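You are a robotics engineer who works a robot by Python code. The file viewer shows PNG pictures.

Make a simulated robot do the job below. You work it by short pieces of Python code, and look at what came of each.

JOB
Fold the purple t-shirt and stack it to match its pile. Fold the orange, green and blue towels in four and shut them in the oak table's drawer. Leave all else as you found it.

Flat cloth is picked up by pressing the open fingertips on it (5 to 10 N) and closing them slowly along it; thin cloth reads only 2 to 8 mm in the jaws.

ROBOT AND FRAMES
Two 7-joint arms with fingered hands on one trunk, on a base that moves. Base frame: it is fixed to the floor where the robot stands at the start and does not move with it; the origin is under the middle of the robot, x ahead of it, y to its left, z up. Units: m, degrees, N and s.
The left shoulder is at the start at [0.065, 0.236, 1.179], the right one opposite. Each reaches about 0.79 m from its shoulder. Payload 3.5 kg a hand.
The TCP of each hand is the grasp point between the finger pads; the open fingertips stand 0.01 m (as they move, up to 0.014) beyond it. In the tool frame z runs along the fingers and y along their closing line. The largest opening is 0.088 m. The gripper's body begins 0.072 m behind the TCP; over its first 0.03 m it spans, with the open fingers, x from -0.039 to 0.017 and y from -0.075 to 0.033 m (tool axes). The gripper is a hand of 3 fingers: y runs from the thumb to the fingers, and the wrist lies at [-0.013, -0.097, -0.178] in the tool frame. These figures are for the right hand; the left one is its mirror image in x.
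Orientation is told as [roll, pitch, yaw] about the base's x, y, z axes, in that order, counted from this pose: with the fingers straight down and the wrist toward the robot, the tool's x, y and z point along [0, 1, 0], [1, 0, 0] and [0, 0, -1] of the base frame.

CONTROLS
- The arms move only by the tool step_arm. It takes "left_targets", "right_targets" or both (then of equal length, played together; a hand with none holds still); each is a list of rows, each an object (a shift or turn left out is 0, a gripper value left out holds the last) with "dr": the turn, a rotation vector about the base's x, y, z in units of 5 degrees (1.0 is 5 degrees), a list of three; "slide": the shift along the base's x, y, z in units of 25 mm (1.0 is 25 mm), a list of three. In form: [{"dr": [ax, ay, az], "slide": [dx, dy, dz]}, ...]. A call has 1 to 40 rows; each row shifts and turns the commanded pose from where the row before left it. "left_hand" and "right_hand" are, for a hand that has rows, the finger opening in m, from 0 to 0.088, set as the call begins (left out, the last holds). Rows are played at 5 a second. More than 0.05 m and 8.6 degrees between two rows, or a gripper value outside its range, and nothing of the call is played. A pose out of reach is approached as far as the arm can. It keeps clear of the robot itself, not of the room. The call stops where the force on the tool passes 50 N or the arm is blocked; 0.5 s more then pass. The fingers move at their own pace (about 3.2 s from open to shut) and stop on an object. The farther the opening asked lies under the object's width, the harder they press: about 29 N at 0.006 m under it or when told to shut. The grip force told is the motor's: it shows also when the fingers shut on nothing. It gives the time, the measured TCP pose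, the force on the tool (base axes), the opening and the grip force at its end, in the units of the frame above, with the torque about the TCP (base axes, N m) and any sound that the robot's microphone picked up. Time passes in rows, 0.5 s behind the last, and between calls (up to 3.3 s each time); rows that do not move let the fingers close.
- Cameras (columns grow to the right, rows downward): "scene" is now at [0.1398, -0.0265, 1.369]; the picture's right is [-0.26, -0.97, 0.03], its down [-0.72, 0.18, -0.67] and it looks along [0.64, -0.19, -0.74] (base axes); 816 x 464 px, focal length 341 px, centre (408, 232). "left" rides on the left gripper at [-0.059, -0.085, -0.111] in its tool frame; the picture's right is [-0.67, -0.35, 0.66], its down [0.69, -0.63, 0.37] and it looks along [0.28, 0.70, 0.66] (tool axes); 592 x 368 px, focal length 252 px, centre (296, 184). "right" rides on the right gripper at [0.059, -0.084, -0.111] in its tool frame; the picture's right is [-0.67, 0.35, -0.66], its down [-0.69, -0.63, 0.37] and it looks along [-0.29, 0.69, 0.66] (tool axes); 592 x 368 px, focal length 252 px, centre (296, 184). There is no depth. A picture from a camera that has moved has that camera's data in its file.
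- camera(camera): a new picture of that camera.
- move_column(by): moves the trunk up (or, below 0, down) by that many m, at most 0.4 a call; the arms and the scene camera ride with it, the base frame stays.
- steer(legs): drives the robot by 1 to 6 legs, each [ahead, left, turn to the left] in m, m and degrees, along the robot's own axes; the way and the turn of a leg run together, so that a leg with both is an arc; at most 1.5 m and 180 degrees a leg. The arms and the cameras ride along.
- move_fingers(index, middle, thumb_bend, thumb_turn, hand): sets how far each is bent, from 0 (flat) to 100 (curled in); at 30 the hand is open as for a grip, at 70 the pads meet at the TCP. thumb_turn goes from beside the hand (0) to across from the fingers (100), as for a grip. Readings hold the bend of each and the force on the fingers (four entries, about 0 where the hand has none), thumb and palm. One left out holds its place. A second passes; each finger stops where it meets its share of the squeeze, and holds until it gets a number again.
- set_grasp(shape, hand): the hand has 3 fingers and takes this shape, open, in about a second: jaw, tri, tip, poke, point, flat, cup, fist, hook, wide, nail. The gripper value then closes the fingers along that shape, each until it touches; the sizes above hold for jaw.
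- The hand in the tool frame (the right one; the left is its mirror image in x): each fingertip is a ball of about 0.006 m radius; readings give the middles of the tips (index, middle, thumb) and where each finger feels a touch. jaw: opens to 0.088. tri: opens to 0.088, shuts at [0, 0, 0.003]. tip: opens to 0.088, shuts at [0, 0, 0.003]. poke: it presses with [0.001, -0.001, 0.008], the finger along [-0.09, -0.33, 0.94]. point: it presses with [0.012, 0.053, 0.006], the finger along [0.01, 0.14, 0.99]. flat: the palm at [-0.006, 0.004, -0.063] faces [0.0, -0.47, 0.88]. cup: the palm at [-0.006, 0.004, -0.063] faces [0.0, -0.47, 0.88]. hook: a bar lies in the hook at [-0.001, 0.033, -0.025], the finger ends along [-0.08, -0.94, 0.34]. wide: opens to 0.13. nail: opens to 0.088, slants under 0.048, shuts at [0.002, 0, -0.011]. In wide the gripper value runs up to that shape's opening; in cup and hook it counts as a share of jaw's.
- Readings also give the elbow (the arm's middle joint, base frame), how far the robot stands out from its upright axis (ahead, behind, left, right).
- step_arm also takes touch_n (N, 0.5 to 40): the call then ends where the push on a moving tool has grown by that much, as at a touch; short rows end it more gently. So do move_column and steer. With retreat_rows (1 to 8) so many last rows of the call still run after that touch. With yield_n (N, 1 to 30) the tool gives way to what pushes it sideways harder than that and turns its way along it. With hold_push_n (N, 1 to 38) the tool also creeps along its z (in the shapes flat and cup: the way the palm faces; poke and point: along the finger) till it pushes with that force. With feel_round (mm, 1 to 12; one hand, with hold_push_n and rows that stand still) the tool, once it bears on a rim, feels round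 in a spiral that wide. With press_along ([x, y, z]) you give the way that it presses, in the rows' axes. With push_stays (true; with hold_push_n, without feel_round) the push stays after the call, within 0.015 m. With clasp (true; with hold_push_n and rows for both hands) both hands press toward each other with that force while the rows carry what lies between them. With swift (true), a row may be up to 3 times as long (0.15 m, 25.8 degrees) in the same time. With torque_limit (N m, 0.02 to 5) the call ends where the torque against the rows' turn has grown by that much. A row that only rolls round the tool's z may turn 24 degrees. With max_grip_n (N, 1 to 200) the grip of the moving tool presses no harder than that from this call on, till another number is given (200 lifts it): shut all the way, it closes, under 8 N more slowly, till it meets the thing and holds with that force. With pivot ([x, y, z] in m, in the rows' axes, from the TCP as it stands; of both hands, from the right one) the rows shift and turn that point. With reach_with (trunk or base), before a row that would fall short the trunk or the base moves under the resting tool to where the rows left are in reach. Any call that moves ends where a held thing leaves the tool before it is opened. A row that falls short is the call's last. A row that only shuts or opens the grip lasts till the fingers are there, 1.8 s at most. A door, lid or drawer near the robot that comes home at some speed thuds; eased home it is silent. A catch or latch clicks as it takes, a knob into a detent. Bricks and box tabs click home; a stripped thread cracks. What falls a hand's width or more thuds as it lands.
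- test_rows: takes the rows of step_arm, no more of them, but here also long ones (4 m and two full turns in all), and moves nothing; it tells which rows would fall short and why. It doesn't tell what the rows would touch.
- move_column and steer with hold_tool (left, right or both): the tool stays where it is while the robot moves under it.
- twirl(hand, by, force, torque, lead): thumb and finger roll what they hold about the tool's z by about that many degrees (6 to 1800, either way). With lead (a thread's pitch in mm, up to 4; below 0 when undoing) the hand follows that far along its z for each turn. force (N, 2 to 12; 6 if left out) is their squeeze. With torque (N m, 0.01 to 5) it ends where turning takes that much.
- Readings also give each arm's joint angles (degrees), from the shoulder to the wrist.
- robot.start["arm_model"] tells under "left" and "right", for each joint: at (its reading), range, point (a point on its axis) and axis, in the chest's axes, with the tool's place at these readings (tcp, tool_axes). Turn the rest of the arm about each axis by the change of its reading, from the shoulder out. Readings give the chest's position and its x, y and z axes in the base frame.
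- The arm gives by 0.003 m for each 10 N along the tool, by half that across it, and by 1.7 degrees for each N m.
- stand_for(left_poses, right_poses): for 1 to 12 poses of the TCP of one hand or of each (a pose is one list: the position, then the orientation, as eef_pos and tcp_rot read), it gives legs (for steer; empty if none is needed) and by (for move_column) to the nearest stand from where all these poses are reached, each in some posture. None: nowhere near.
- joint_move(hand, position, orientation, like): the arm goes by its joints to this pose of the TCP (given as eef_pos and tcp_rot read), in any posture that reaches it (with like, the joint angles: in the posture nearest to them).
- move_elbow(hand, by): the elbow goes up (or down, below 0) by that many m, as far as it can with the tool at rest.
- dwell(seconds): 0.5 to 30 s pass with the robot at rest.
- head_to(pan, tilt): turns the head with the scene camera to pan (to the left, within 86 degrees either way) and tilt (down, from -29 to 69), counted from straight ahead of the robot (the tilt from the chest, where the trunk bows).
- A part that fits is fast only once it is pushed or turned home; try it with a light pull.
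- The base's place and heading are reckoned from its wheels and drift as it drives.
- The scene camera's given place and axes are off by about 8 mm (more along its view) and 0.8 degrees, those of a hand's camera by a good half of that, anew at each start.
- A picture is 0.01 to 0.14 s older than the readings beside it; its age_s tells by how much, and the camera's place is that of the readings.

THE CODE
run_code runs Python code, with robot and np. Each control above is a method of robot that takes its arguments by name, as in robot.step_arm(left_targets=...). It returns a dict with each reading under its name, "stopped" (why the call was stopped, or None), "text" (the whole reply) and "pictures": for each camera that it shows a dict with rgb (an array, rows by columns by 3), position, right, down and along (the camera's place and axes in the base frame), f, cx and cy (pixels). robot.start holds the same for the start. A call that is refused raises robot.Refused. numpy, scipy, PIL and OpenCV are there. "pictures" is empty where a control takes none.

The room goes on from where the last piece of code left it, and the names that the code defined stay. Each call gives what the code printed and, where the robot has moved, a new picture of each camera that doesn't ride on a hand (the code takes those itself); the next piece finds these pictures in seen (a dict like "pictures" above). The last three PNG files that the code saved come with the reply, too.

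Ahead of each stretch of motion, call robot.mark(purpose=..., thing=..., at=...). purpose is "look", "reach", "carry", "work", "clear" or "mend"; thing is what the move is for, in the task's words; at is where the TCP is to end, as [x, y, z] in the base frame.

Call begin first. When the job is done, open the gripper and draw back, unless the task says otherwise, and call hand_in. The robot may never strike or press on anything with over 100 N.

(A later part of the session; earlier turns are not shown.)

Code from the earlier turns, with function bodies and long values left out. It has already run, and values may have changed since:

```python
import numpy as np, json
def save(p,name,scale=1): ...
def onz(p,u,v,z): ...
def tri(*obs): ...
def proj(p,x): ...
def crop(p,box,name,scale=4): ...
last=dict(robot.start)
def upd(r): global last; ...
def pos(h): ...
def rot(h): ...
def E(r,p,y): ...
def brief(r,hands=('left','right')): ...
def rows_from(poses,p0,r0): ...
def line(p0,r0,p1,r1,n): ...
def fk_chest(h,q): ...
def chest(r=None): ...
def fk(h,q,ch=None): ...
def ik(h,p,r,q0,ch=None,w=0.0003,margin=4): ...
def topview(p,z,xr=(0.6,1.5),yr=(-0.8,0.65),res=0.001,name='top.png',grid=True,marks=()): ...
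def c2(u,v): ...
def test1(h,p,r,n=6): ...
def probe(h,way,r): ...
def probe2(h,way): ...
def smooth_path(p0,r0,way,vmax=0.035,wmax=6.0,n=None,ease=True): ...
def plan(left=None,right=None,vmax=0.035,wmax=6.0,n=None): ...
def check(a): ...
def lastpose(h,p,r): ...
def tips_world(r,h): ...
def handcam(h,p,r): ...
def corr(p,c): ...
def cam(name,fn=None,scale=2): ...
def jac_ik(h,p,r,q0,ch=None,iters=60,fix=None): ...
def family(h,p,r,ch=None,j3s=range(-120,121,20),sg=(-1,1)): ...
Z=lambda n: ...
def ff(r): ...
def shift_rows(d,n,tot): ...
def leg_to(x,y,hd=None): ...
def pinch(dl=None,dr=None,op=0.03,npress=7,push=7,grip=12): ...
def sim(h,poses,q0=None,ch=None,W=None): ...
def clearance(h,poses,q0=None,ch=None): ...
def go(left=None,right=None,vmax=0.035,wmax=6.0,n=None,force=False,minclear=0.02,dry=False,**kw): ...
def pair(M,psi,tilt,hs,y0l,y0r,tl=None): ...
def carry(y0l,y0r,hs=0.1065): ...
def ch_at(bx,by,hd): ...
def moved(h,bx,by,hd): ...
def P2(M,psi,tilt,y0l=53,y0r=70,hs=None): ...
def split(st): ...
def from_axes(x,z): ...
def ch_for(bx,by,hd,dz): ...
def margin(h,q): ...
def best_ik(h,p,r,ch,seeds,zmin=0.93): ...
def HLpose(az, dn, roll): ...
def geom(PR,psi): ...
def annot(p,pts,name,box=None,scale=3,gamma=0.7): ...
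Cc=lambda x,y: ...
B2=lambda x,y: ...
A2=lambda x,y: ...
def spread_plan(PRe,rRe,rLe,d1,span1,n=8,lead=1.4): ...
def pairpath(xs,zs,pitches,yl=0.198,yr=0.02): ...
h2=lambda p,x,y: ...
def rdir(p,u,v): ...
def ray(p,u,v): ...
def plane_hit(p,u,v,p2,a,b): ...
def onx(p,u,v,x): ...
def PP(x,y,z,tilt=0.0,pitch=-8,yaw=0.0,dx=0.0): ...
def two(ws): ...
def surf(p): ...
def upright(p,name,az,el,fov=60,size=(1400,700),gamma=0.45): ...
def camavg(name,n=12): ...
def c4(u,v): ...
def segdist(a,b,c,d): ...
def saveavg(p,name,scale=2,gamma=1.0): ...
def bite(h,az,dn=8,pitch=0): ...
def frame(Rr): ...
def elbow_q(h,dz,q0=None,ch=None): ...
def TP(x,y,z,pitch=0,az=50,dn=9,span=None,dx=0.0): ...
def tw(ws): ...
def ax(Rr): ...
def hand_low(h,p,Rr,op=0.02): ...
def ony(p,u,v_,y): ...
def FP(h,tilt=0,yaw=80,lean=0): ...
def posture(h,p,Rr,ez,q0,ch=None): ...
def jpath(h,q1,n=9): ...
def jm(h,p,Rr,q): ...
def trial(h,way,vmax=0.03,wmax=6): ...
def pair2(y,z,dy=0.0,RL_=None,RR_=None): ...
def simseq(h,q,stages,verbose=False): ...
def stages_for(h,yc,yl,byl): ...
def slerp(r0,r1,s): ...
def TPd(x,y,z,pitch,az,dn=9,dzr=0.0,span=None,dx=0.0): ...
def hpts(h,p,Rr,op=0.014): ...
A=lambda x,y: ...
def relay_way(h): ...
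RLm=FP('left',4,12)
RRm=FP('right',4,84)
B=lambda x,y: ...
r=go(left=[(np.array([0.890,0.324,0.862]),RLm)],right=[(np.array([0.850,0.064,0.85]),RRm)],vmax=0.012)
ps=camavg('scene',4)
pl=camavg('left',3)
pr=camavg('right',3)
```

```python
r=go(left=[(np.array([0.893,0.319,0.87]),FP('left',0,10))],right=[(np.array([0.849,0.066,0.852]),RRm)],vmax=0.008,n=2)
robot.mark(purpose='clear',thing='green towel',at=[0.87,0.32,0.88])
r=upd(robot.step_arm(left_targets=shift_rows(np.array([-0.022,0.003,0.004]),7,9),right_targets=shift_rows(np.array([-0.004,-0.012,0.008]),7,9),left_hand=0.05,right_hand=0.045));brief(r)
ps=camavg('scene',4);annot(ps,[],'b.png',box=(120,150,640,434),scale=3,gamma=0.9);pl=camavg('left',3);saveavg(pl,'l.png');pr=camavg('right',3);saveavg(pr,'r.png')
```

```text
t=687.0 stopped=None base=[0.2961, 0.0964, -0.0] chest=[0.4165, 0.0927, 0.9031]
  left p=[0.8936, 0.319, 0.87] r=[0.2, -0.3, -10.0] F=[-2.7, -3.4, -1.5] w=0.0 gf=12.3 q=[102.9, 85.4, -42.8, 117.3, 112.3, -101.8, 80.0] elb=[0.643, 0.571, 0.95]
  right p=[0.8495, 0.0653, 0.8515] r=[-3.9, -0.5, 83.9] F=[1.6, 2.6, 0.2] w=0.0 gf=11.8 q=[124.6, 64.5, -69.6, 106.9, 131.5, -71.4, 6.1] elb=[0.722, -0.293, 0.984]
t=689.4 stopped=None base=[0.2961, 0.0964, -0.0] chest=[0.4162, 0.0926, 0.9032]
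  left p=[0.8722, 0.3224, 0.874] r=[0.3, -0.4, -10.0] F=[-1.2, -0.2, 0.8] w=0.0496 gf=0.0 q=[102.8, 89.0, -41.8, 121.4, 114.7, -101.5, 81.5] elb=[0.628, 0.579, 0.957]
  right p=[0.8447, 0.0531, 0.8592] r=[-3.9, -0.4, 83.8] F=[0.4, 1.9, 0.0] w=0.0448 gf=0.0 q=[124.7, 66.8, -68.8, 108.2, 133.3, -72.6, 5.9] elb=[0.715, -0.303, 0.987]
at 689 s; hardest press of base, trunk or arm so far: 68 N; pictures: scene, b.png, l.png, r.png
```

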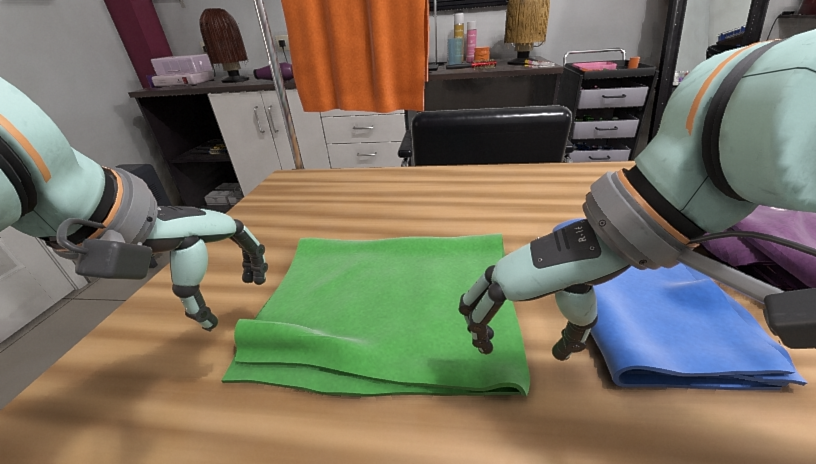

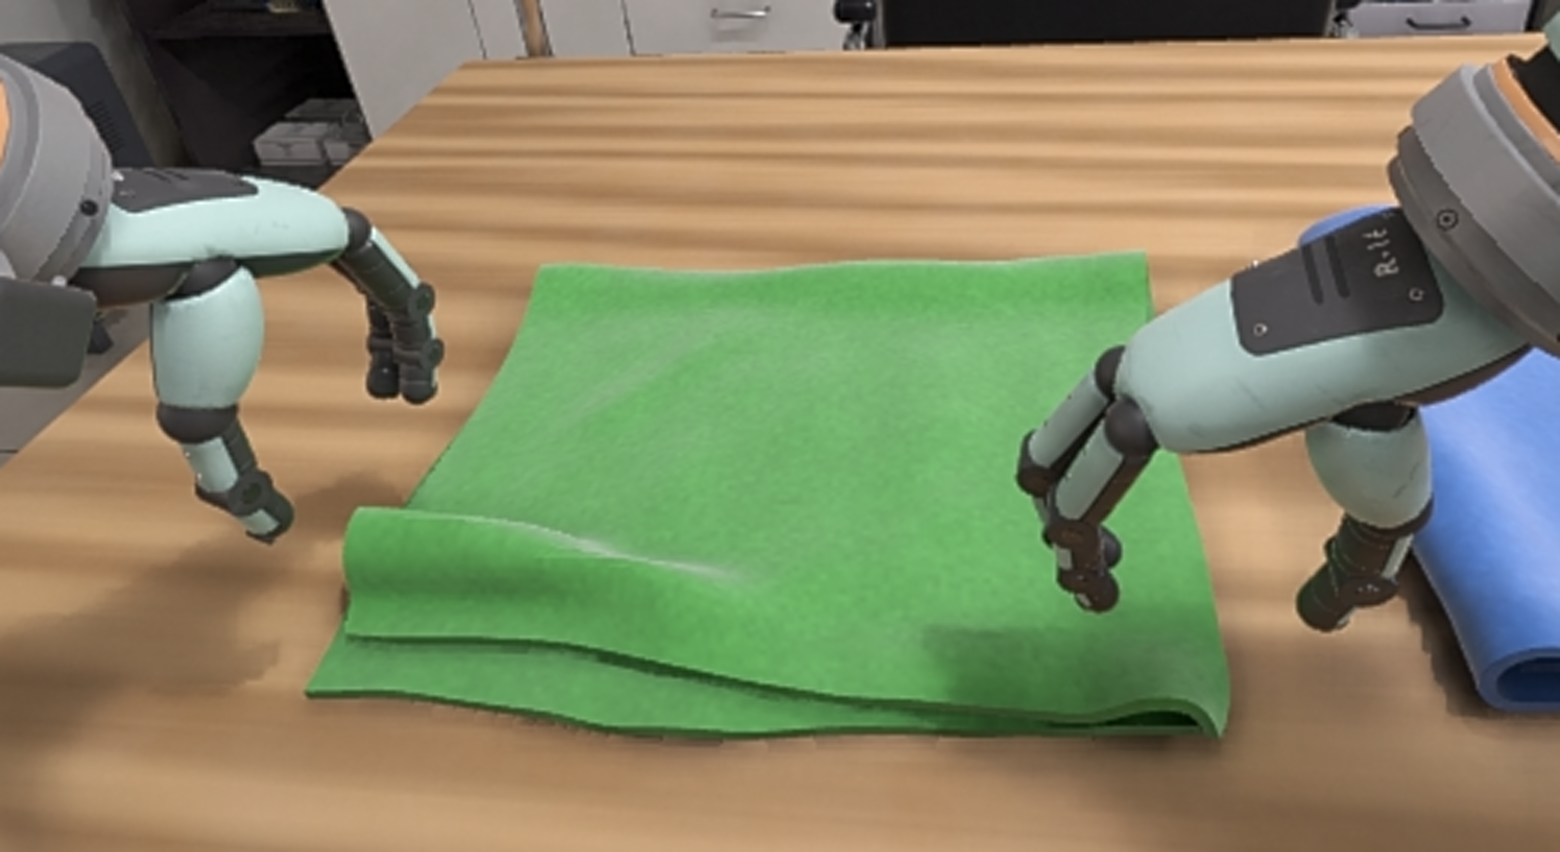

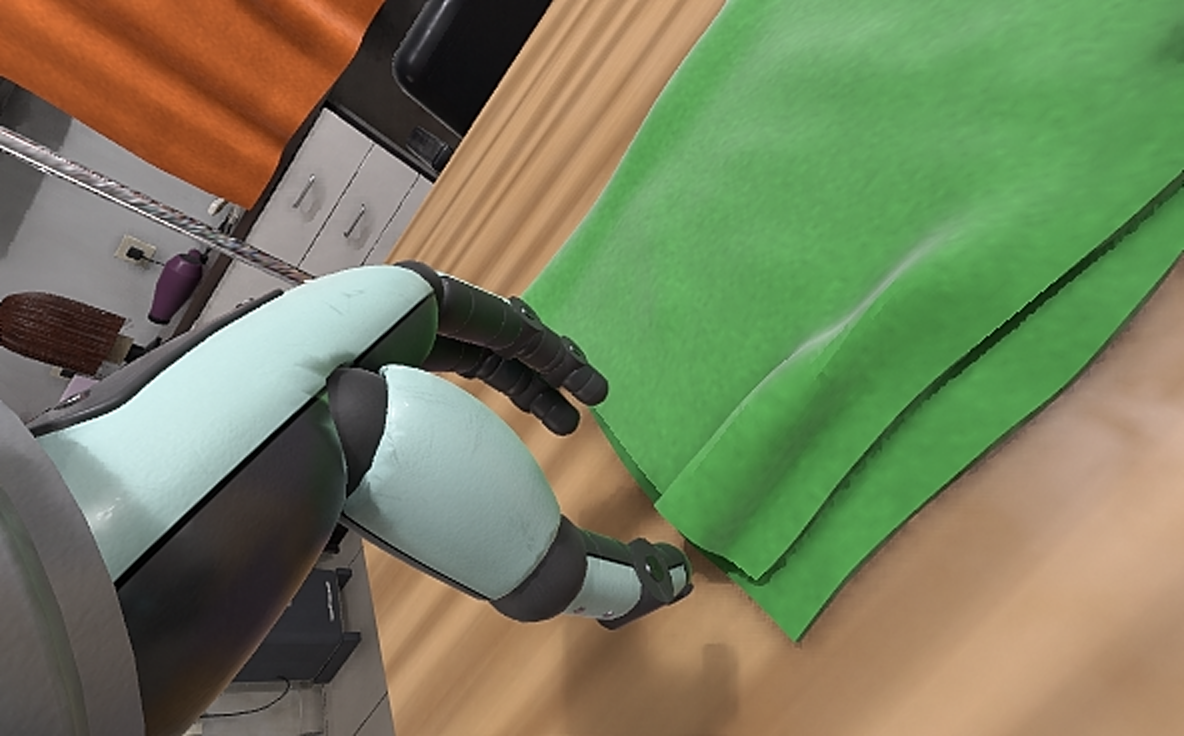

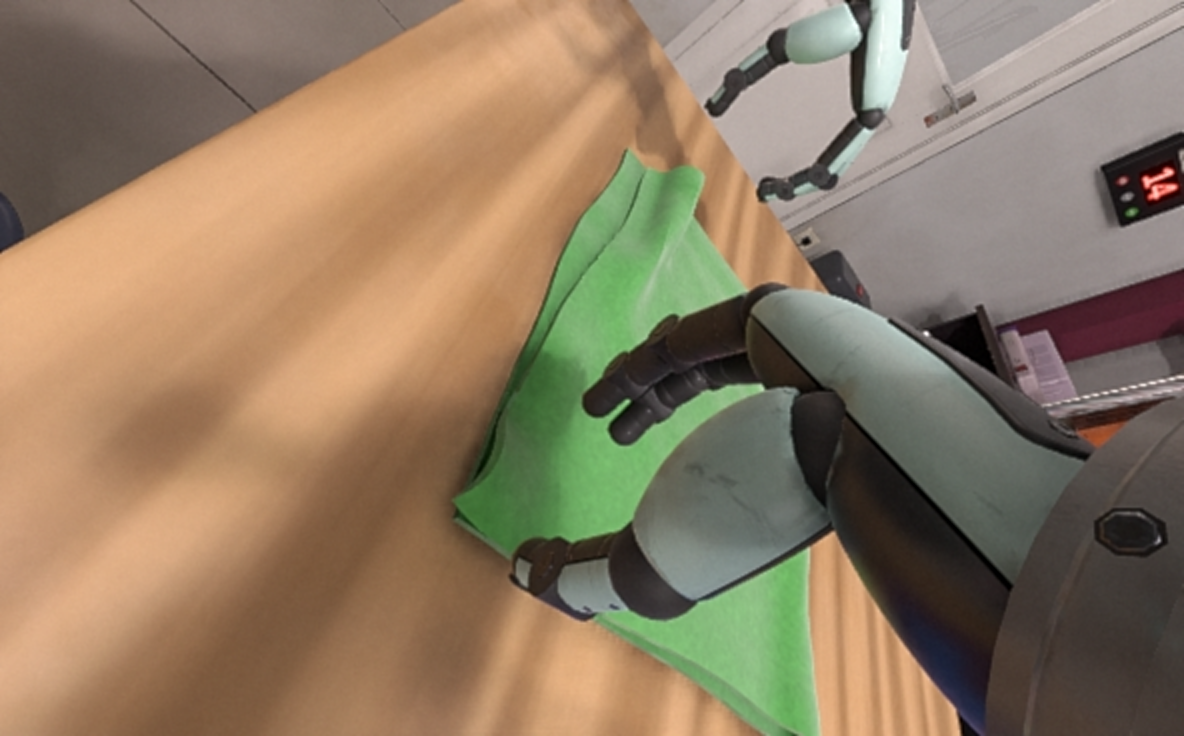

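```python
B=lambda x,y:(ps,120+x/3,150+y/3)
print('crest',tri(B(357,508),h2(pl,657,506),h2(pr,698,170)))
print('top corner',tri(B(347,635),h2(pl,755,580),h2(pr,646,168)))
print('bot corner',tri(B(306,693),h2(pl,797,641),h2(pr,628,151)))
print('edge behind',onz(*B(412,503),0.811),onz(*h2(pl,660,495),0.809),onz(*B(480,400),0.811))
print('fold L',onz(*B(540,266),0.818),'R',onz(*B(1145,254),0.818),'near R',onz(*B(1222,737),0.806))
annot(pl,[],'b.png',box=(280,180,440,340),scale=6,gamma=0.9)
print(last['left_fingertips'])
```

```text
crest (array([0.8721, 0.33  , 0.8398]), [0.0018, 0.0019, 0.0035])
top corner (array([0.8467, 0.3299, 0.8083]), [0.001, 0.0007, 0.0006])
bot corner (array([0.8283, 0.3344, 0.8031]), [0.0005, 0.001, 0.0015])
edge behind [0.90422266 0.33478818 0.811     ] [0.89643983 0.33779951 0.809     ] [0.96492476 0.33528095 0.811     ]
fold L [1.06108988 0.34567551 0.818     ] R [1.07813421 0.04229299 0.818     ] near R [0.83444408 0.04435595 0.806     ]
[[-0.0048, 0.0314, 0.0031], [0.0089, 0.031, 0.0041], [0.0002, -0.0317, 0.0027]]
at 689 s; hardest press of base, trunk or arm so far: 68 N; pictures: b.png
```

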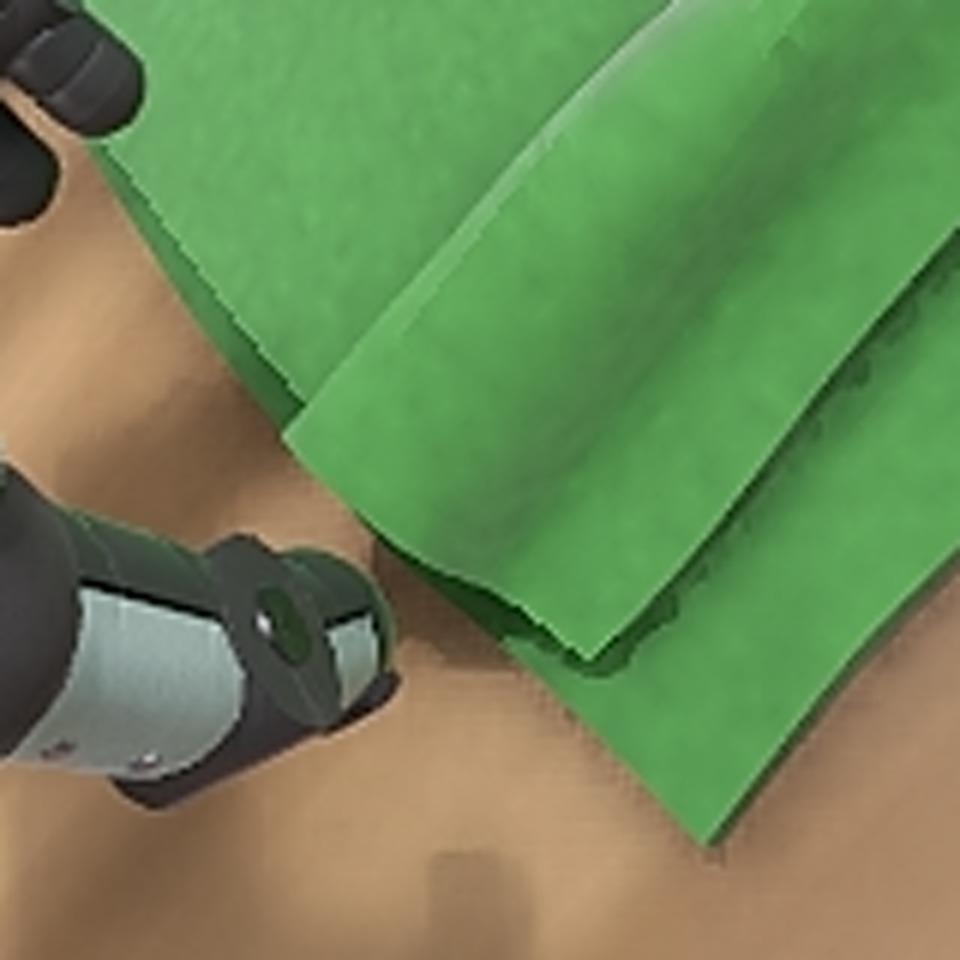

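```python
RT=FP('left',3,88,25)
off=ax(RT)@np.array([0,-0.042,0.002])
tp=lambda x,y,z:(np.array([x,y,z])-off,RT)
way=[(np.array([0.873,0.32,0.878]),slerp(rot('left'),RT,0.55)),tp(0.876,0.356,0.830)]
rest=[tp(0.876,0.314,0.8175),tp(0.85,0.312,0.826),tp(0.80,0.312,0.833)]
print(trial('left',way+rest));go(left=way+rest,dry=True)
robot.mark(purpose='mend',thing='green towel',at=list(rest[-1][0]))
r=go(left=way,wmax=7.5,left_hand=0.07)
print(tips_world(r,'left').round(4))
ps=camavg('scene',4);annot(ps,[[0.876,0.314,0.8175],[0.876,0.332,0.822]],'b.png',box=(60,200,460,434),scale=3,gamma=0.9);pl=camavg('left',3);annot(pl,[[0.876,0.314,0.8175],[0.876,0.332,0.822]],'l.png',scale=2,gamma=0.8)
```

```text
every row is in reach
clear left 0.013 (17, np.float64(0.2)) end q [ 59.  83.  -6. 116. 155. -75. -25.] elbow [0.595 0.606 0.863] maxerr 0.0002
rows 21 ok False
t=692.7 stopped=None base=[0.2961, 0.0964, -0.0] chest=[0.4165, 0.0929, 0.9032]
  left p=[0.8765, 0.319, 0.85] r=[3.4, -24.8, -89.8] F=[-2.3, -0.1, 1.8] w=0.0699 gf=0.1 q=[70.7, 78.1, -15.4, 94.8, 160.8, -91.0, -29.0] elb=[0.63, 0.583, 0.861]
[[0.872  0.2807 0.8646]
 [0.8856 0.2809 0.864 ]
 [0.8774 0.3557 0.8295]]
at 693 s; hardest press of base, trunk or arm so far: 68 N; pictures: scene, b.png, l.png
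```

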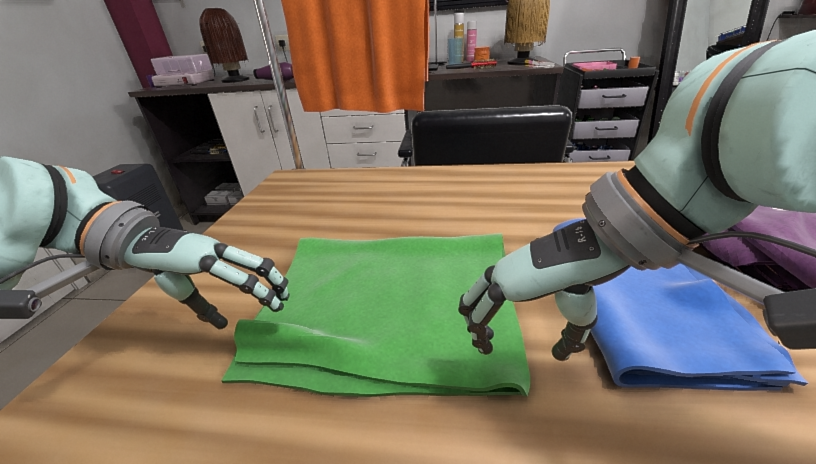

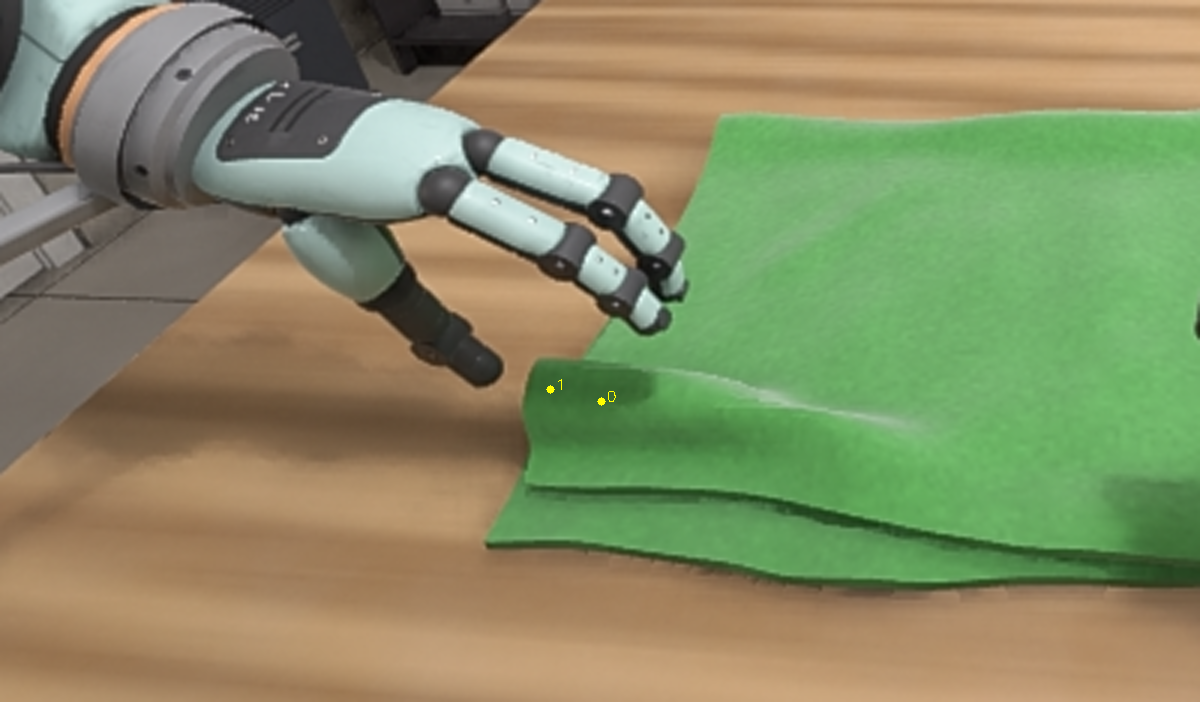

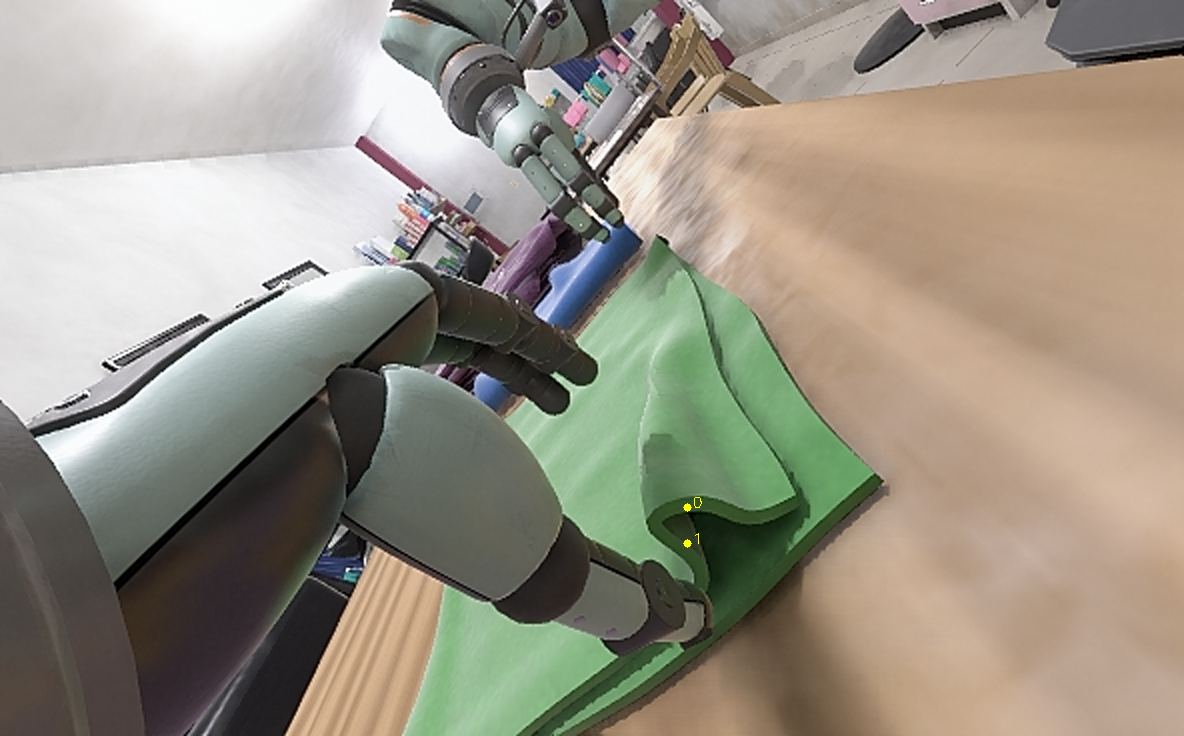

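```python
for n,b in dict(crest=(665,520),farfoot=(708,590),nearfoot=(760,522),mid=(716,547),hem=(795,500)).items(): print(n,ony(*h2(pl,*b),0.332).round(4))
r=upd(robot.move_elbow(hand='left',by=0.07));brief(r,['left'])
```

```text
crest [0.8736 0.332  0.8331]
farfoot [0.8855 0.332  0.8043]
nearfoot [0.8578 0.332  0.812 ]
mid [0.8719 0.332  0.8149]
hem [0.8466 0.332  0.8103]
t=693.6 stopped=None base=[0.2961, 0.0964, -0.0] chest=[0.4159, 0.0929, 0.9047]
  left p=[0.8765, 0.3195, 0.8495] r=[3.3, -24.7, -89.6] F=[-2.5, -0.4, 1.4] w=0.0699 gf=0.2 q=[72.7, 81.7, -21.4, 94.9, 163.5, -87.2, -33.6] elb=[0.623, 0.5879, 0.879]
at 694 s; hardest press of base, trunk or arm so far: 68 N; pictures: scene
```

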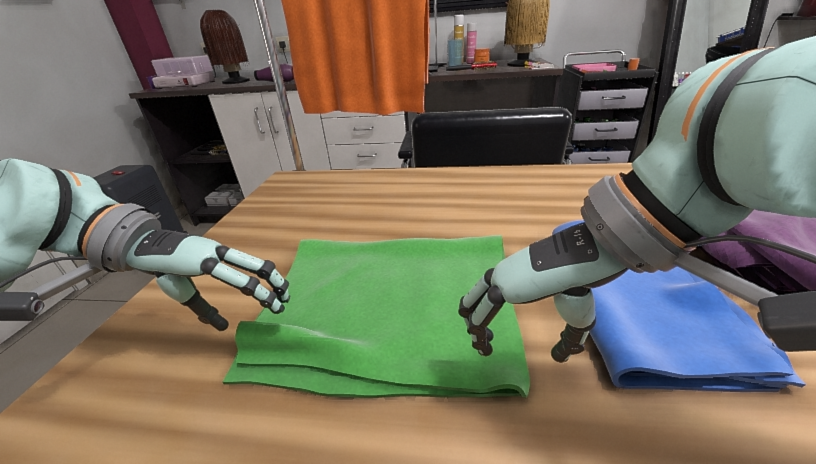

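```python
RT2=FP('left',6,84,25);off2=ax(RT2)@np.array([0,-0.042,0.002])
tp=lambda x,y,z:(np.array([x,y,z])-off2,RT2)
ins=[tp(0.874,0.341,0.818),tp(0.873,0.314,0.815)]
sw=[tp(0.852,0.311,0.824),tp(0.80,0.311,0.833)]
print(trial('left',ins+sw,0.012))
r=go(left=ins,vmax=0.01,minclear=0.0)
pl=camavg('left',3);annot(pl,[],'a.png',scale=2,gamma=0.8)
r=go(left=sw,vmax=0.012,minclear=0.0)
ps=camavg('scene',4);annot(ps,[],'b.png',box=(60,200,560,434),scale=3,gamma=0.9);pl=camavg('left',3);annot(pl,[],'l.png',scale=2,gamma=0.8)
```

```text
every row is in reach
t=695.4 stopped=None base=[0.2961, 0.0964, -0.0] chest=[0.4159, 0.0928, 0.9042]
  left p=[0.8741, 0.2766, 0.8347] r=[6.5, -25.6, -86.7] F=[-1.9, 1.2, 1.2] w=0.0699 gf=0.0 q=[68.6, 78.2, -17.8, 104.5, 149.4, -74.1, -30.5] elb=[0.625, 0.585, 0.857]
t=697.7 stopped=None base=[0.2961, 0.0964, -0.0] chest=[0.4152, 0.0929, 0.9052]
  left p=[0.8025, 0.2739, 0.8532] r=[6.6, -25.7, -86.7] F=[-2.7, 0.7, 1.6] w=0.0699 gf=0.1 q=[52.8, 86.1, -1.5, 119.5, 151.4, -67.7, -27.0] elb=[0.575, 0.611, 0.874]
at 698 s; hardest press of base, trunk or arm so far: 68 N; pictures: scene, a.png, b.png, l.png
```

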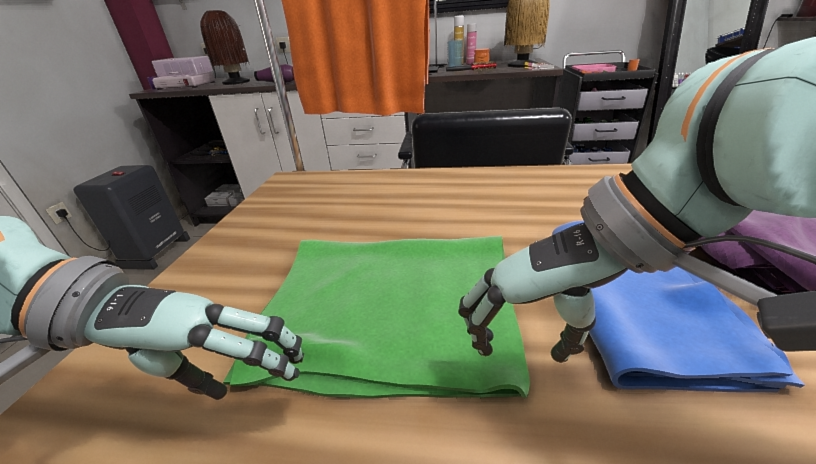

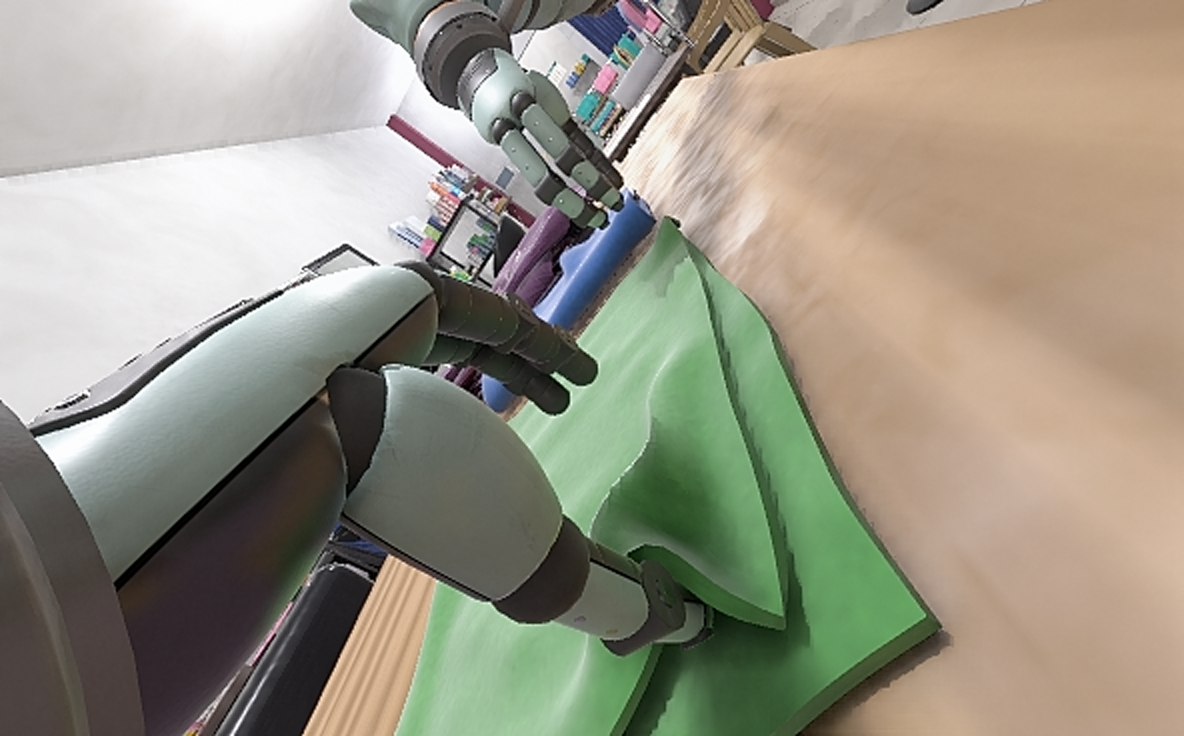

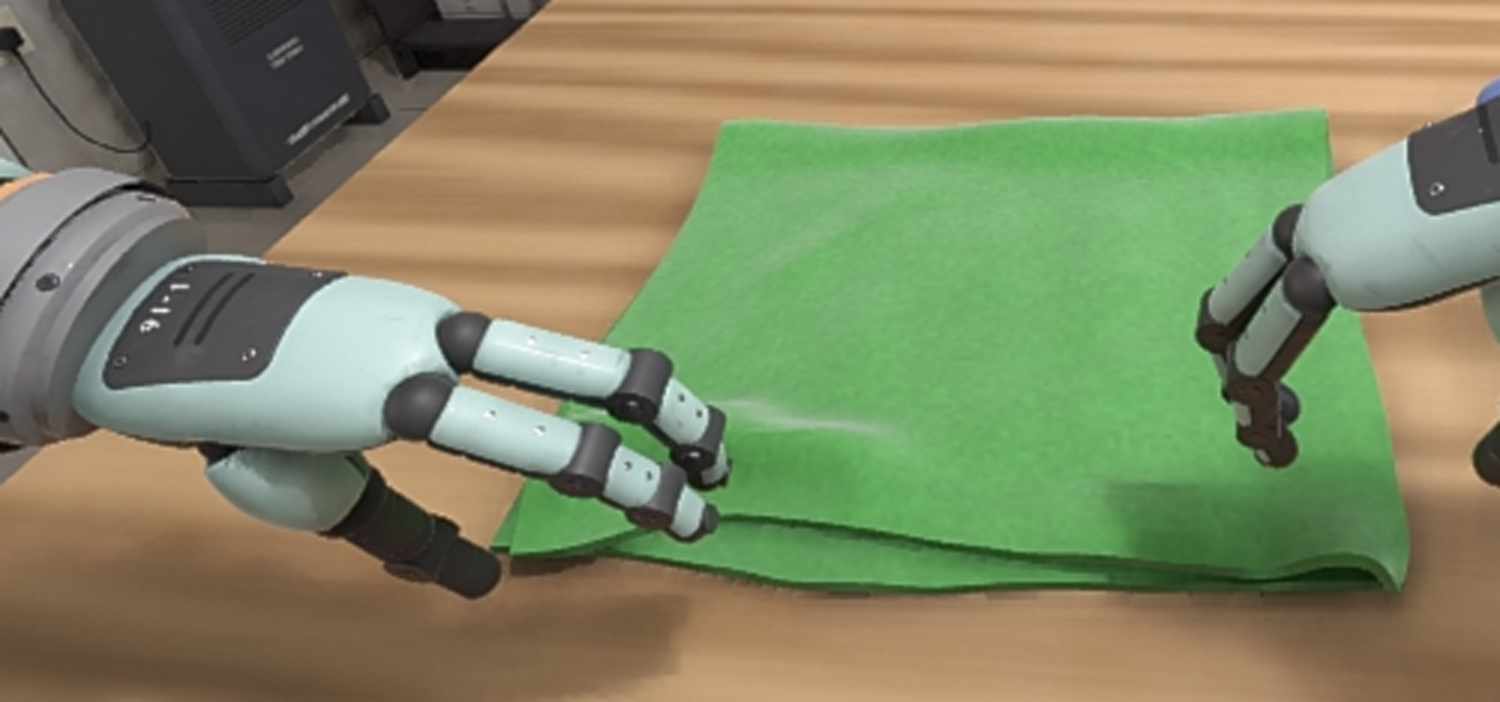

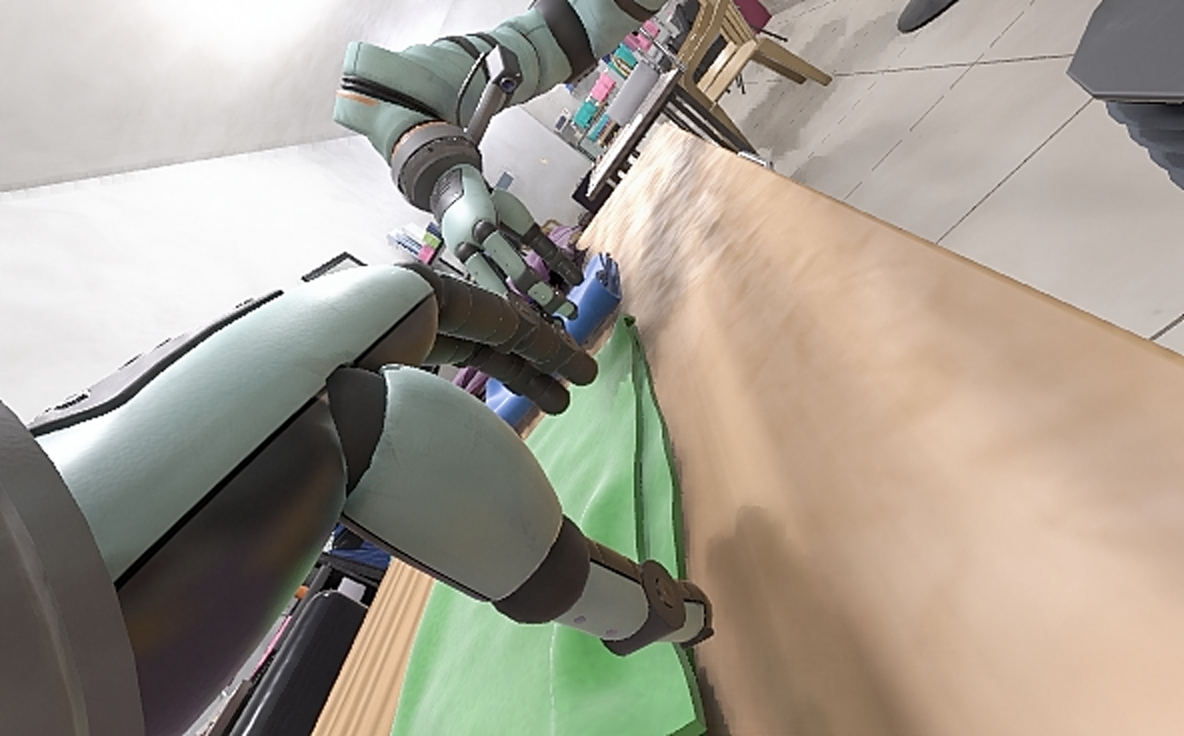

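```python
def cross_way(h,p0,yend,yaw,xend=None,lean_end=0,tilt=4,zend=0.85):
    x0=p0[0];x1=x0 if xend is None else xend;y0=p0[1];ym=(y0+yend)/2
    S=[(0.07,0.853),(0.28,0.90),(0.55,0.912),(0.82,0.888),(1.0,zend)]
    out=[]
    for s,z in S:
        Rr=E(lean_end*s,0,0)*FP(h,tilt,yaw)
        out.append((np.array([x0+(x1-x0)*s,y0+(yend-y0)*s,z]),Rr))
    return out
for yaw in (15,30):
    Rr=FP('right',4,yaw);p=np.array([0.857,0.312,0.815])
    for seed in ([135,10,-70,61,110,-90,90],):
        q,e,err=posture('right',p+[0,0,0.04],Rr,1.03,seed);print(yaw,q.round(0),e.round(3),round(err,4))
        for x in simseq('right',q,[(None,p+[0,0,0.04],Rr,[(p,Rr)]),(None,p,Rr,cross_way('right',p,0.066,yaw,0.862,45))]): print('   ',*x)
    print(robot.stand_for(right_poses=[list(map(float,p))+list(map(float,Rr.as_euler('xyz',degrees=True)))])['text'][:200])
Rl=FP('left',12,80);pl0=np.array([1.045,0.325,0.815])
q,e,err=posture('left',pl0+[0,0,0.04],Rl,0.985,[125,50,-60,54,130,-90,-10]);print(q.round(0),e.round(3),err);qLx=q
for x in simseq('left',q,[(None,pl0+[0,0,0.04],Rl,[(pl0,Rl)]),(None,pl0,Rl,cross_way('left',pl0,0.07,80,1.06,0,12))]): print('   ',*x)
```

```text
15 [146.  13. -83.  72. 104. -94. 108.] [ 0.726 -0.011  1.028] 0.0
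    0.132 25 0.0002 [142.  12. -85.  75.  99. -91. 110.] [ 0.734 -0.011  1.01 ]
    0.075 12 0.0002 [107.  78. -65. 132.  62. -49. 119.] [ 0.681 -0.358  0.939]
legs: [[0.0, 0.075, 0.0]]
by: 0.0
30 [144.  17. -83.  76. 101. -83.  90.] [ 0.736 -0.033  1.028] 0.0
    0.133 27 0.0002 [141.  16. -85.  79.  96. -80.  93.] [ 0.743 -0.033  1.01 ]
    0.064 14 0.0002 [102.  79. -63. 130.  56. -34. 100.] [ 0.672 -0.367  0.928]
legs: [[0.075, 0.0, 0.0]]
by: 0.0
[126.  65. -86.  54. 158. -84. -46.] [0.726 0.48  0.984] 4.256171154327056e-05
    0.103 6 0.0002 [122.  66. -86.  58. 156. -78. -49.] [0.725 0.488 0.967]
    0.109 6 0.0003 [133.  30. -90.  36. 151. -73. -34.] [0.769 0.304 0.984]
at 698 s; hardest press of base, trunk or arm so far: 68 N; pictures: scene
```

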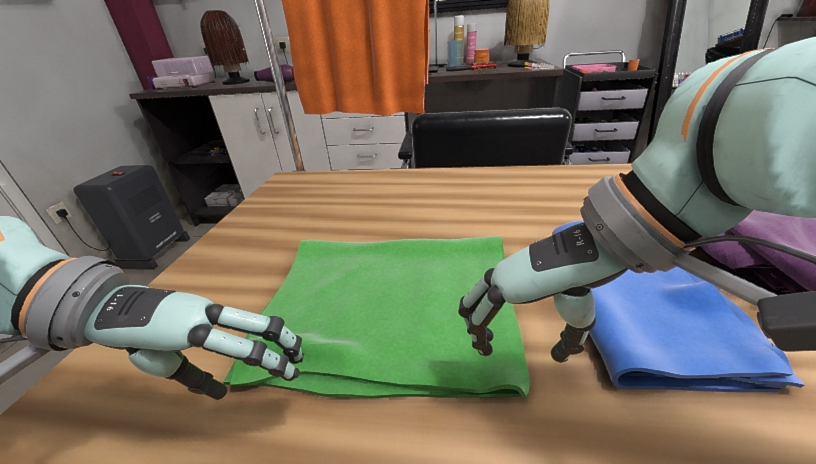

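```python
p=np.array([0.857,0.312,0.815])
for yaw in (15,25,35):
    Rr=FP('right',4,yaw)
    way=[(np.array([0.85,0.18,0.90]),slerp(rot('right'),Rr,0.5)),(p+[0,0,0.04],Rr),(p,Rr)]
    pz=smooth_path(pos('right'),rot('right'),way)
    t=robot.test_rows(right_targets=rows_from(pz,pos('right'),rot('right')))['text'];print(yaw,t[:400])
    m,who,o=clearance('right',pz);print(m,o[-1][0].round(0),o[-1][1].round(3))
```

```text
15 every row is in reach
right fingertips at the last pose, as now bent (base frame): [[0.884, 0.324, 0.814], [0.886, 0.311, 0.814], [0.829, 0.304, 0.811]]
0.12946886151089637 [ 153.   11. -100.   75.  107.  -76.  107.] [ 0.707 -0.     1.054]
25 every row is in reach
right fingertips at the last pose, as now bent (base frame): [[0.881, 0.329, 0.813], [0.886, 0.316, 0.814], [0.831, 0.3, 0.811]]
0.13030878125130468 [151.  15. -97.  78. 103. -71.  97.] [ 0.719 -0.018  1.049]
35 every row is in reach
right fingertips at the last pose, as now bent (base frame): [[0.878, 0.333, 0.813], [0.885, 0.321, 0.814], [0.834, 0.295, 0.811]]
0.13147769951821803 [148.  17. -95.  79. 101. -66.  85.] [ 0.73  -0.033  1.041]
at 698 s; hardest press of base, trunk or arm so far: 68 N; pictures: scene
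```

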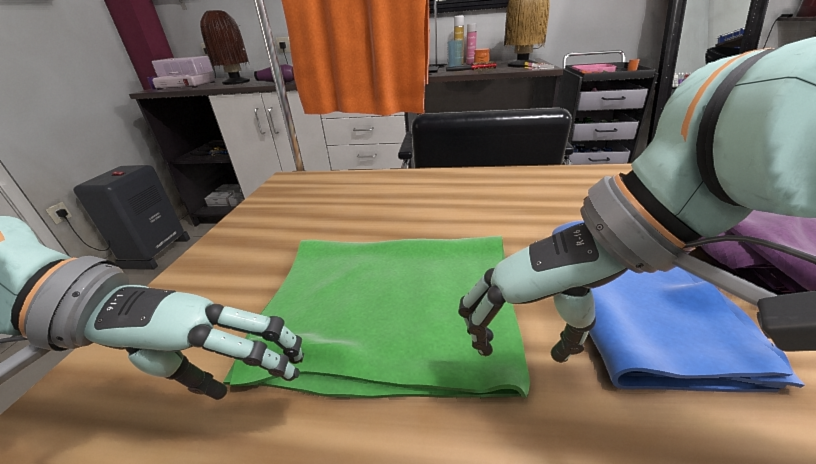

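```python
RLx=FP('left',12,80);RRx=FP('right',3,12)
hL=np.array([1.04,0.344,0.855]);hR=np.array([0.859,0.313,0.85])
qLx,e,err=posture('left',hL,RLx,0.98,qLx);print(qLx.round(0),e.round(3))
robot.mark(purpose='reach',thing='green towel',at=[1.04,0.344,0.815])
r=go(left=[(np.array([0.83,0.295,0.895]),FP('left',10,82,20))],right=[(np.array([0.847,0.09,0.885]),slerp(rot('right'),RRx,0.2))],left_hand=0.055,right_hand=0.032,minclear=0.01)
for pp,el,w in jpath('left',qLx,5): print('   ',pp.round(3),el.round(3),w.round(3))
r=jm('left',hL,RLx,qLx)
r=go(right=[(np.array([0.853,0.22,0.89]),slerp(rot('right'),RRx,0.65)),(hR,RRx)],wmax=7)
ps=camavg('scene',4);pl=camavg('left',4);pr=camavg('right',4)
TL=tips_world(last,'left');TL[:,2]=0.812;TR=tips_world(last,'right');TR[:,2]=0.81
print(TL.round(3),TR.round(3))
annot(pl,list(TL),'l.png',scale=2,gamma=0.8);annot(pr,list(TR),'r.png',scale=2,gamma=0.9)
```

```text
[125.  67. -84.  55. 158. -86. -46.] [0.72  0.491 0.981]
t=698.9 stopped=None base=[0.2961, 0.0964, -0.0] chest=[0.4153, 0.093, 0.905]
  left p=[0.8301, 0.2958, 0.8951] r=[10.5, -21.0, -85.9] F=[-1.1, 0.1, -0.2] w=0.0548 gf=0.0 q=[65.8, 89.1, -7.2, 112.4, 152.7, -75.4, -22.8] elb=[0.589, 0.605, 0.903]
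  right p=[0.8472, 0.0902, 0.8851] r=[-3.8, -1.1, 69.7] F=[1.5, -0.4, 0.9] w=0.0322 gf=0.0 q=[132.9, 62.2, -73.4, 107.9, 123.7, -70.3, 27.8] elb=[0.72, -0.275, 1.018]
    [0.828 0.299 0.898] [0.592 0.608 0.902] [0.797 0.451 1.028]
    [0.892 0.305 0.879] [0.632 0.588 0.899] [0.866 0.46  1.007]
    [0.949 0.306 0.855] [0.671 0.56  0.912] [0.926 0.454 0.991]
    [0.997 0.315 0.84 ] [0.701 0.527 0.94 ] [0.971 0.444 0.994]
    [1.04  0.344 0.855] [0.72  0.491 0.981] [0.999 0.442 1.028]
t=700.8 stopped=None base=[0.2961, 0.0964, -0.0] chest=[0.416, 0.0926, 0.9046]
  left p=[1.0408, 0.3443, 0.8556] r=[11.4, -2.2, -80.3] F=[-1.1, 0.0, 2.0] w=0.0555 gf=0.0 q=[122.2, 66.9, -77.4, 54.3, 155.5, -89.1, -43.3] elb=[0.717, 0.49, 0.975]
t=703.8 stopped=None base=[0.2961, 0.0964, -0.0] chest=[0.4158, 0.0937, 0.9047]
  right p=[0.859, 0.3139, 0.8496] r=[-0.7, -2.7, 12.0] F=[-0.3, 0.5, 1.2] w=0.0333 gf=0.1 q=[153.3, 11.0, -93.4, 69.3, 111.9, -85.6, 106.7] elb=[0.701, -0.001, 1.056]
[[1.042 0.31  0.812]
 [1.055 0.313 0.812]
 [1.036 0.377 0.812]] [[0.879 0.323 0.81 ]
 [0.882 0.31  0.81 ]
 [0.838 0.31  0.81 ]]
at 704 s; hardest press of base, trunk or arm so far: 68 N; pictures: scene, l.png, r.png
```

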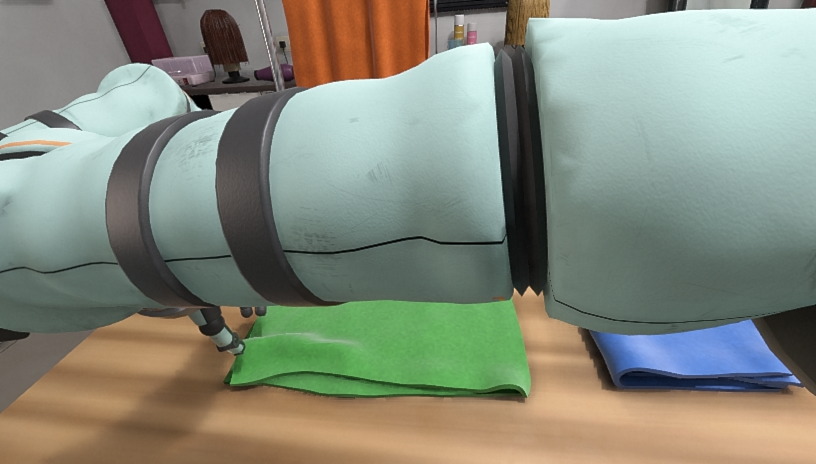

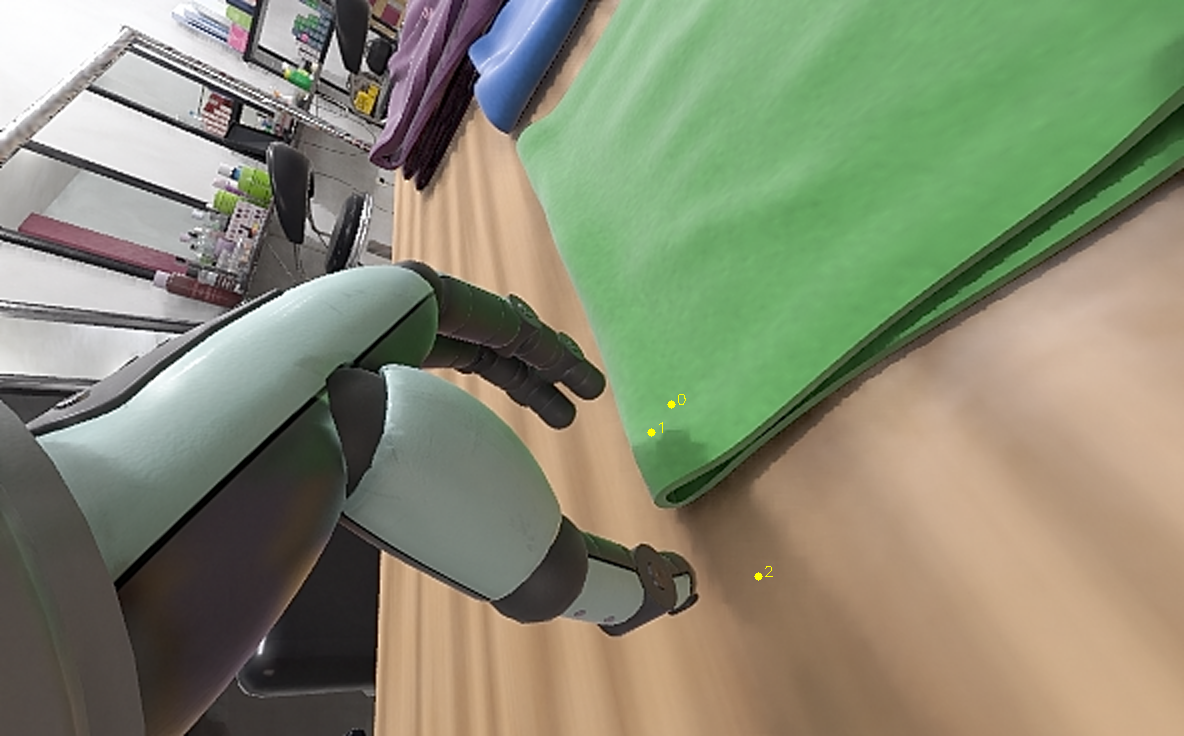

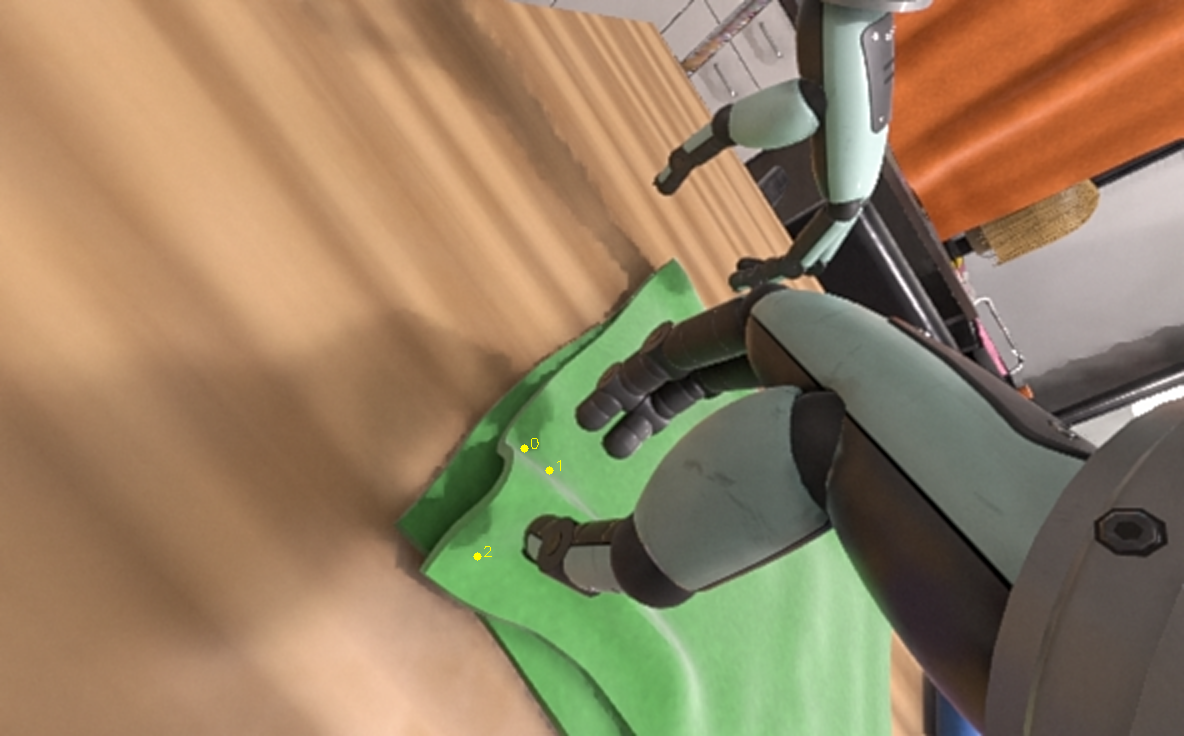

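```python
r=go(left=[(np.array([1.043,0.344,0.817]),RLx)],right=[(np.array([0.859,0.316,0.819]),RRx)],vmax=0.014)
r=upd(robot.step_arm(left_targets=Z(6),right_targets=Z(6),hold_push_n=8));brief(r)
if min(r['left_ft_force'][2],r['right_ft_force'][2])<5.5:
    r=upd(robot.step_arm(left_targets=Z(4),right_targets=Z(4),hold_push_n=8));brief(r)
r=upd(robot.step_arm(left_targets=shift_rows(np.array([0.004,-0.024,0]),10,13),right_targets=shift_rows(np.array([0.011,0.002,0]),6,13),left_hand=0,right_hand=0,hold_push_n=8,max_grip_n=15));brief(r)
print(r['left_fingertips'],r['right_fingertips'])
ps=camavg('scene',4);pl=camavg('left',4);pr=camavg('right',4)
annot(ps,[],'a.png',box=(130,280,400,420),scale=5,gamma=0.9);annot(pl,[],'l.png',scale=2,gamma=0.8);annot(pr,[],'r.png',scale=2,gamma=0.9)
```

```text
right hand would fall short: row 4, 5 (row 4: the arm would meet the robot's body; short by 0.006 m and 0.0 degrees; the last pose is in reach with the trunk moved by 0.05 m; with reach_with the robot looks for a place from which the rows are in reach)
left fingertips at the last pose, as now bent (base frame): [[1.044, 0.309, 0.814], [1.057, 0.313, 0.817], [1.037, 0.377, 0.813]]
right fingertips at the last pose, as now bent (base frame): [[0.879, 0.325, 0.817], [0.882, 0.311, 0.817], [0.837, 0.311, 0.816]]
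Traceback (most recent call last):
  File "code263", line 1, in <module>
    r=go(left=[(np.array([1.043,0.344,0.817]),RLx)],right=[(np.array([0.859,0.316,0.819]),RRx)],vmax=0.014)
  File "code55", line 26, in go
    if not ok and not force: raise RuntimeError('not in reach or not clear')
                             ^^^^^^^^^^^^^^^^^^^^^^^^^^^^^^^^^^^^^^^^^^^^^^^
RuntimeError: not in reach or not clear
at 704 s; hardest press of base, trunk or arm so far: 68 N; pictures: scene
```

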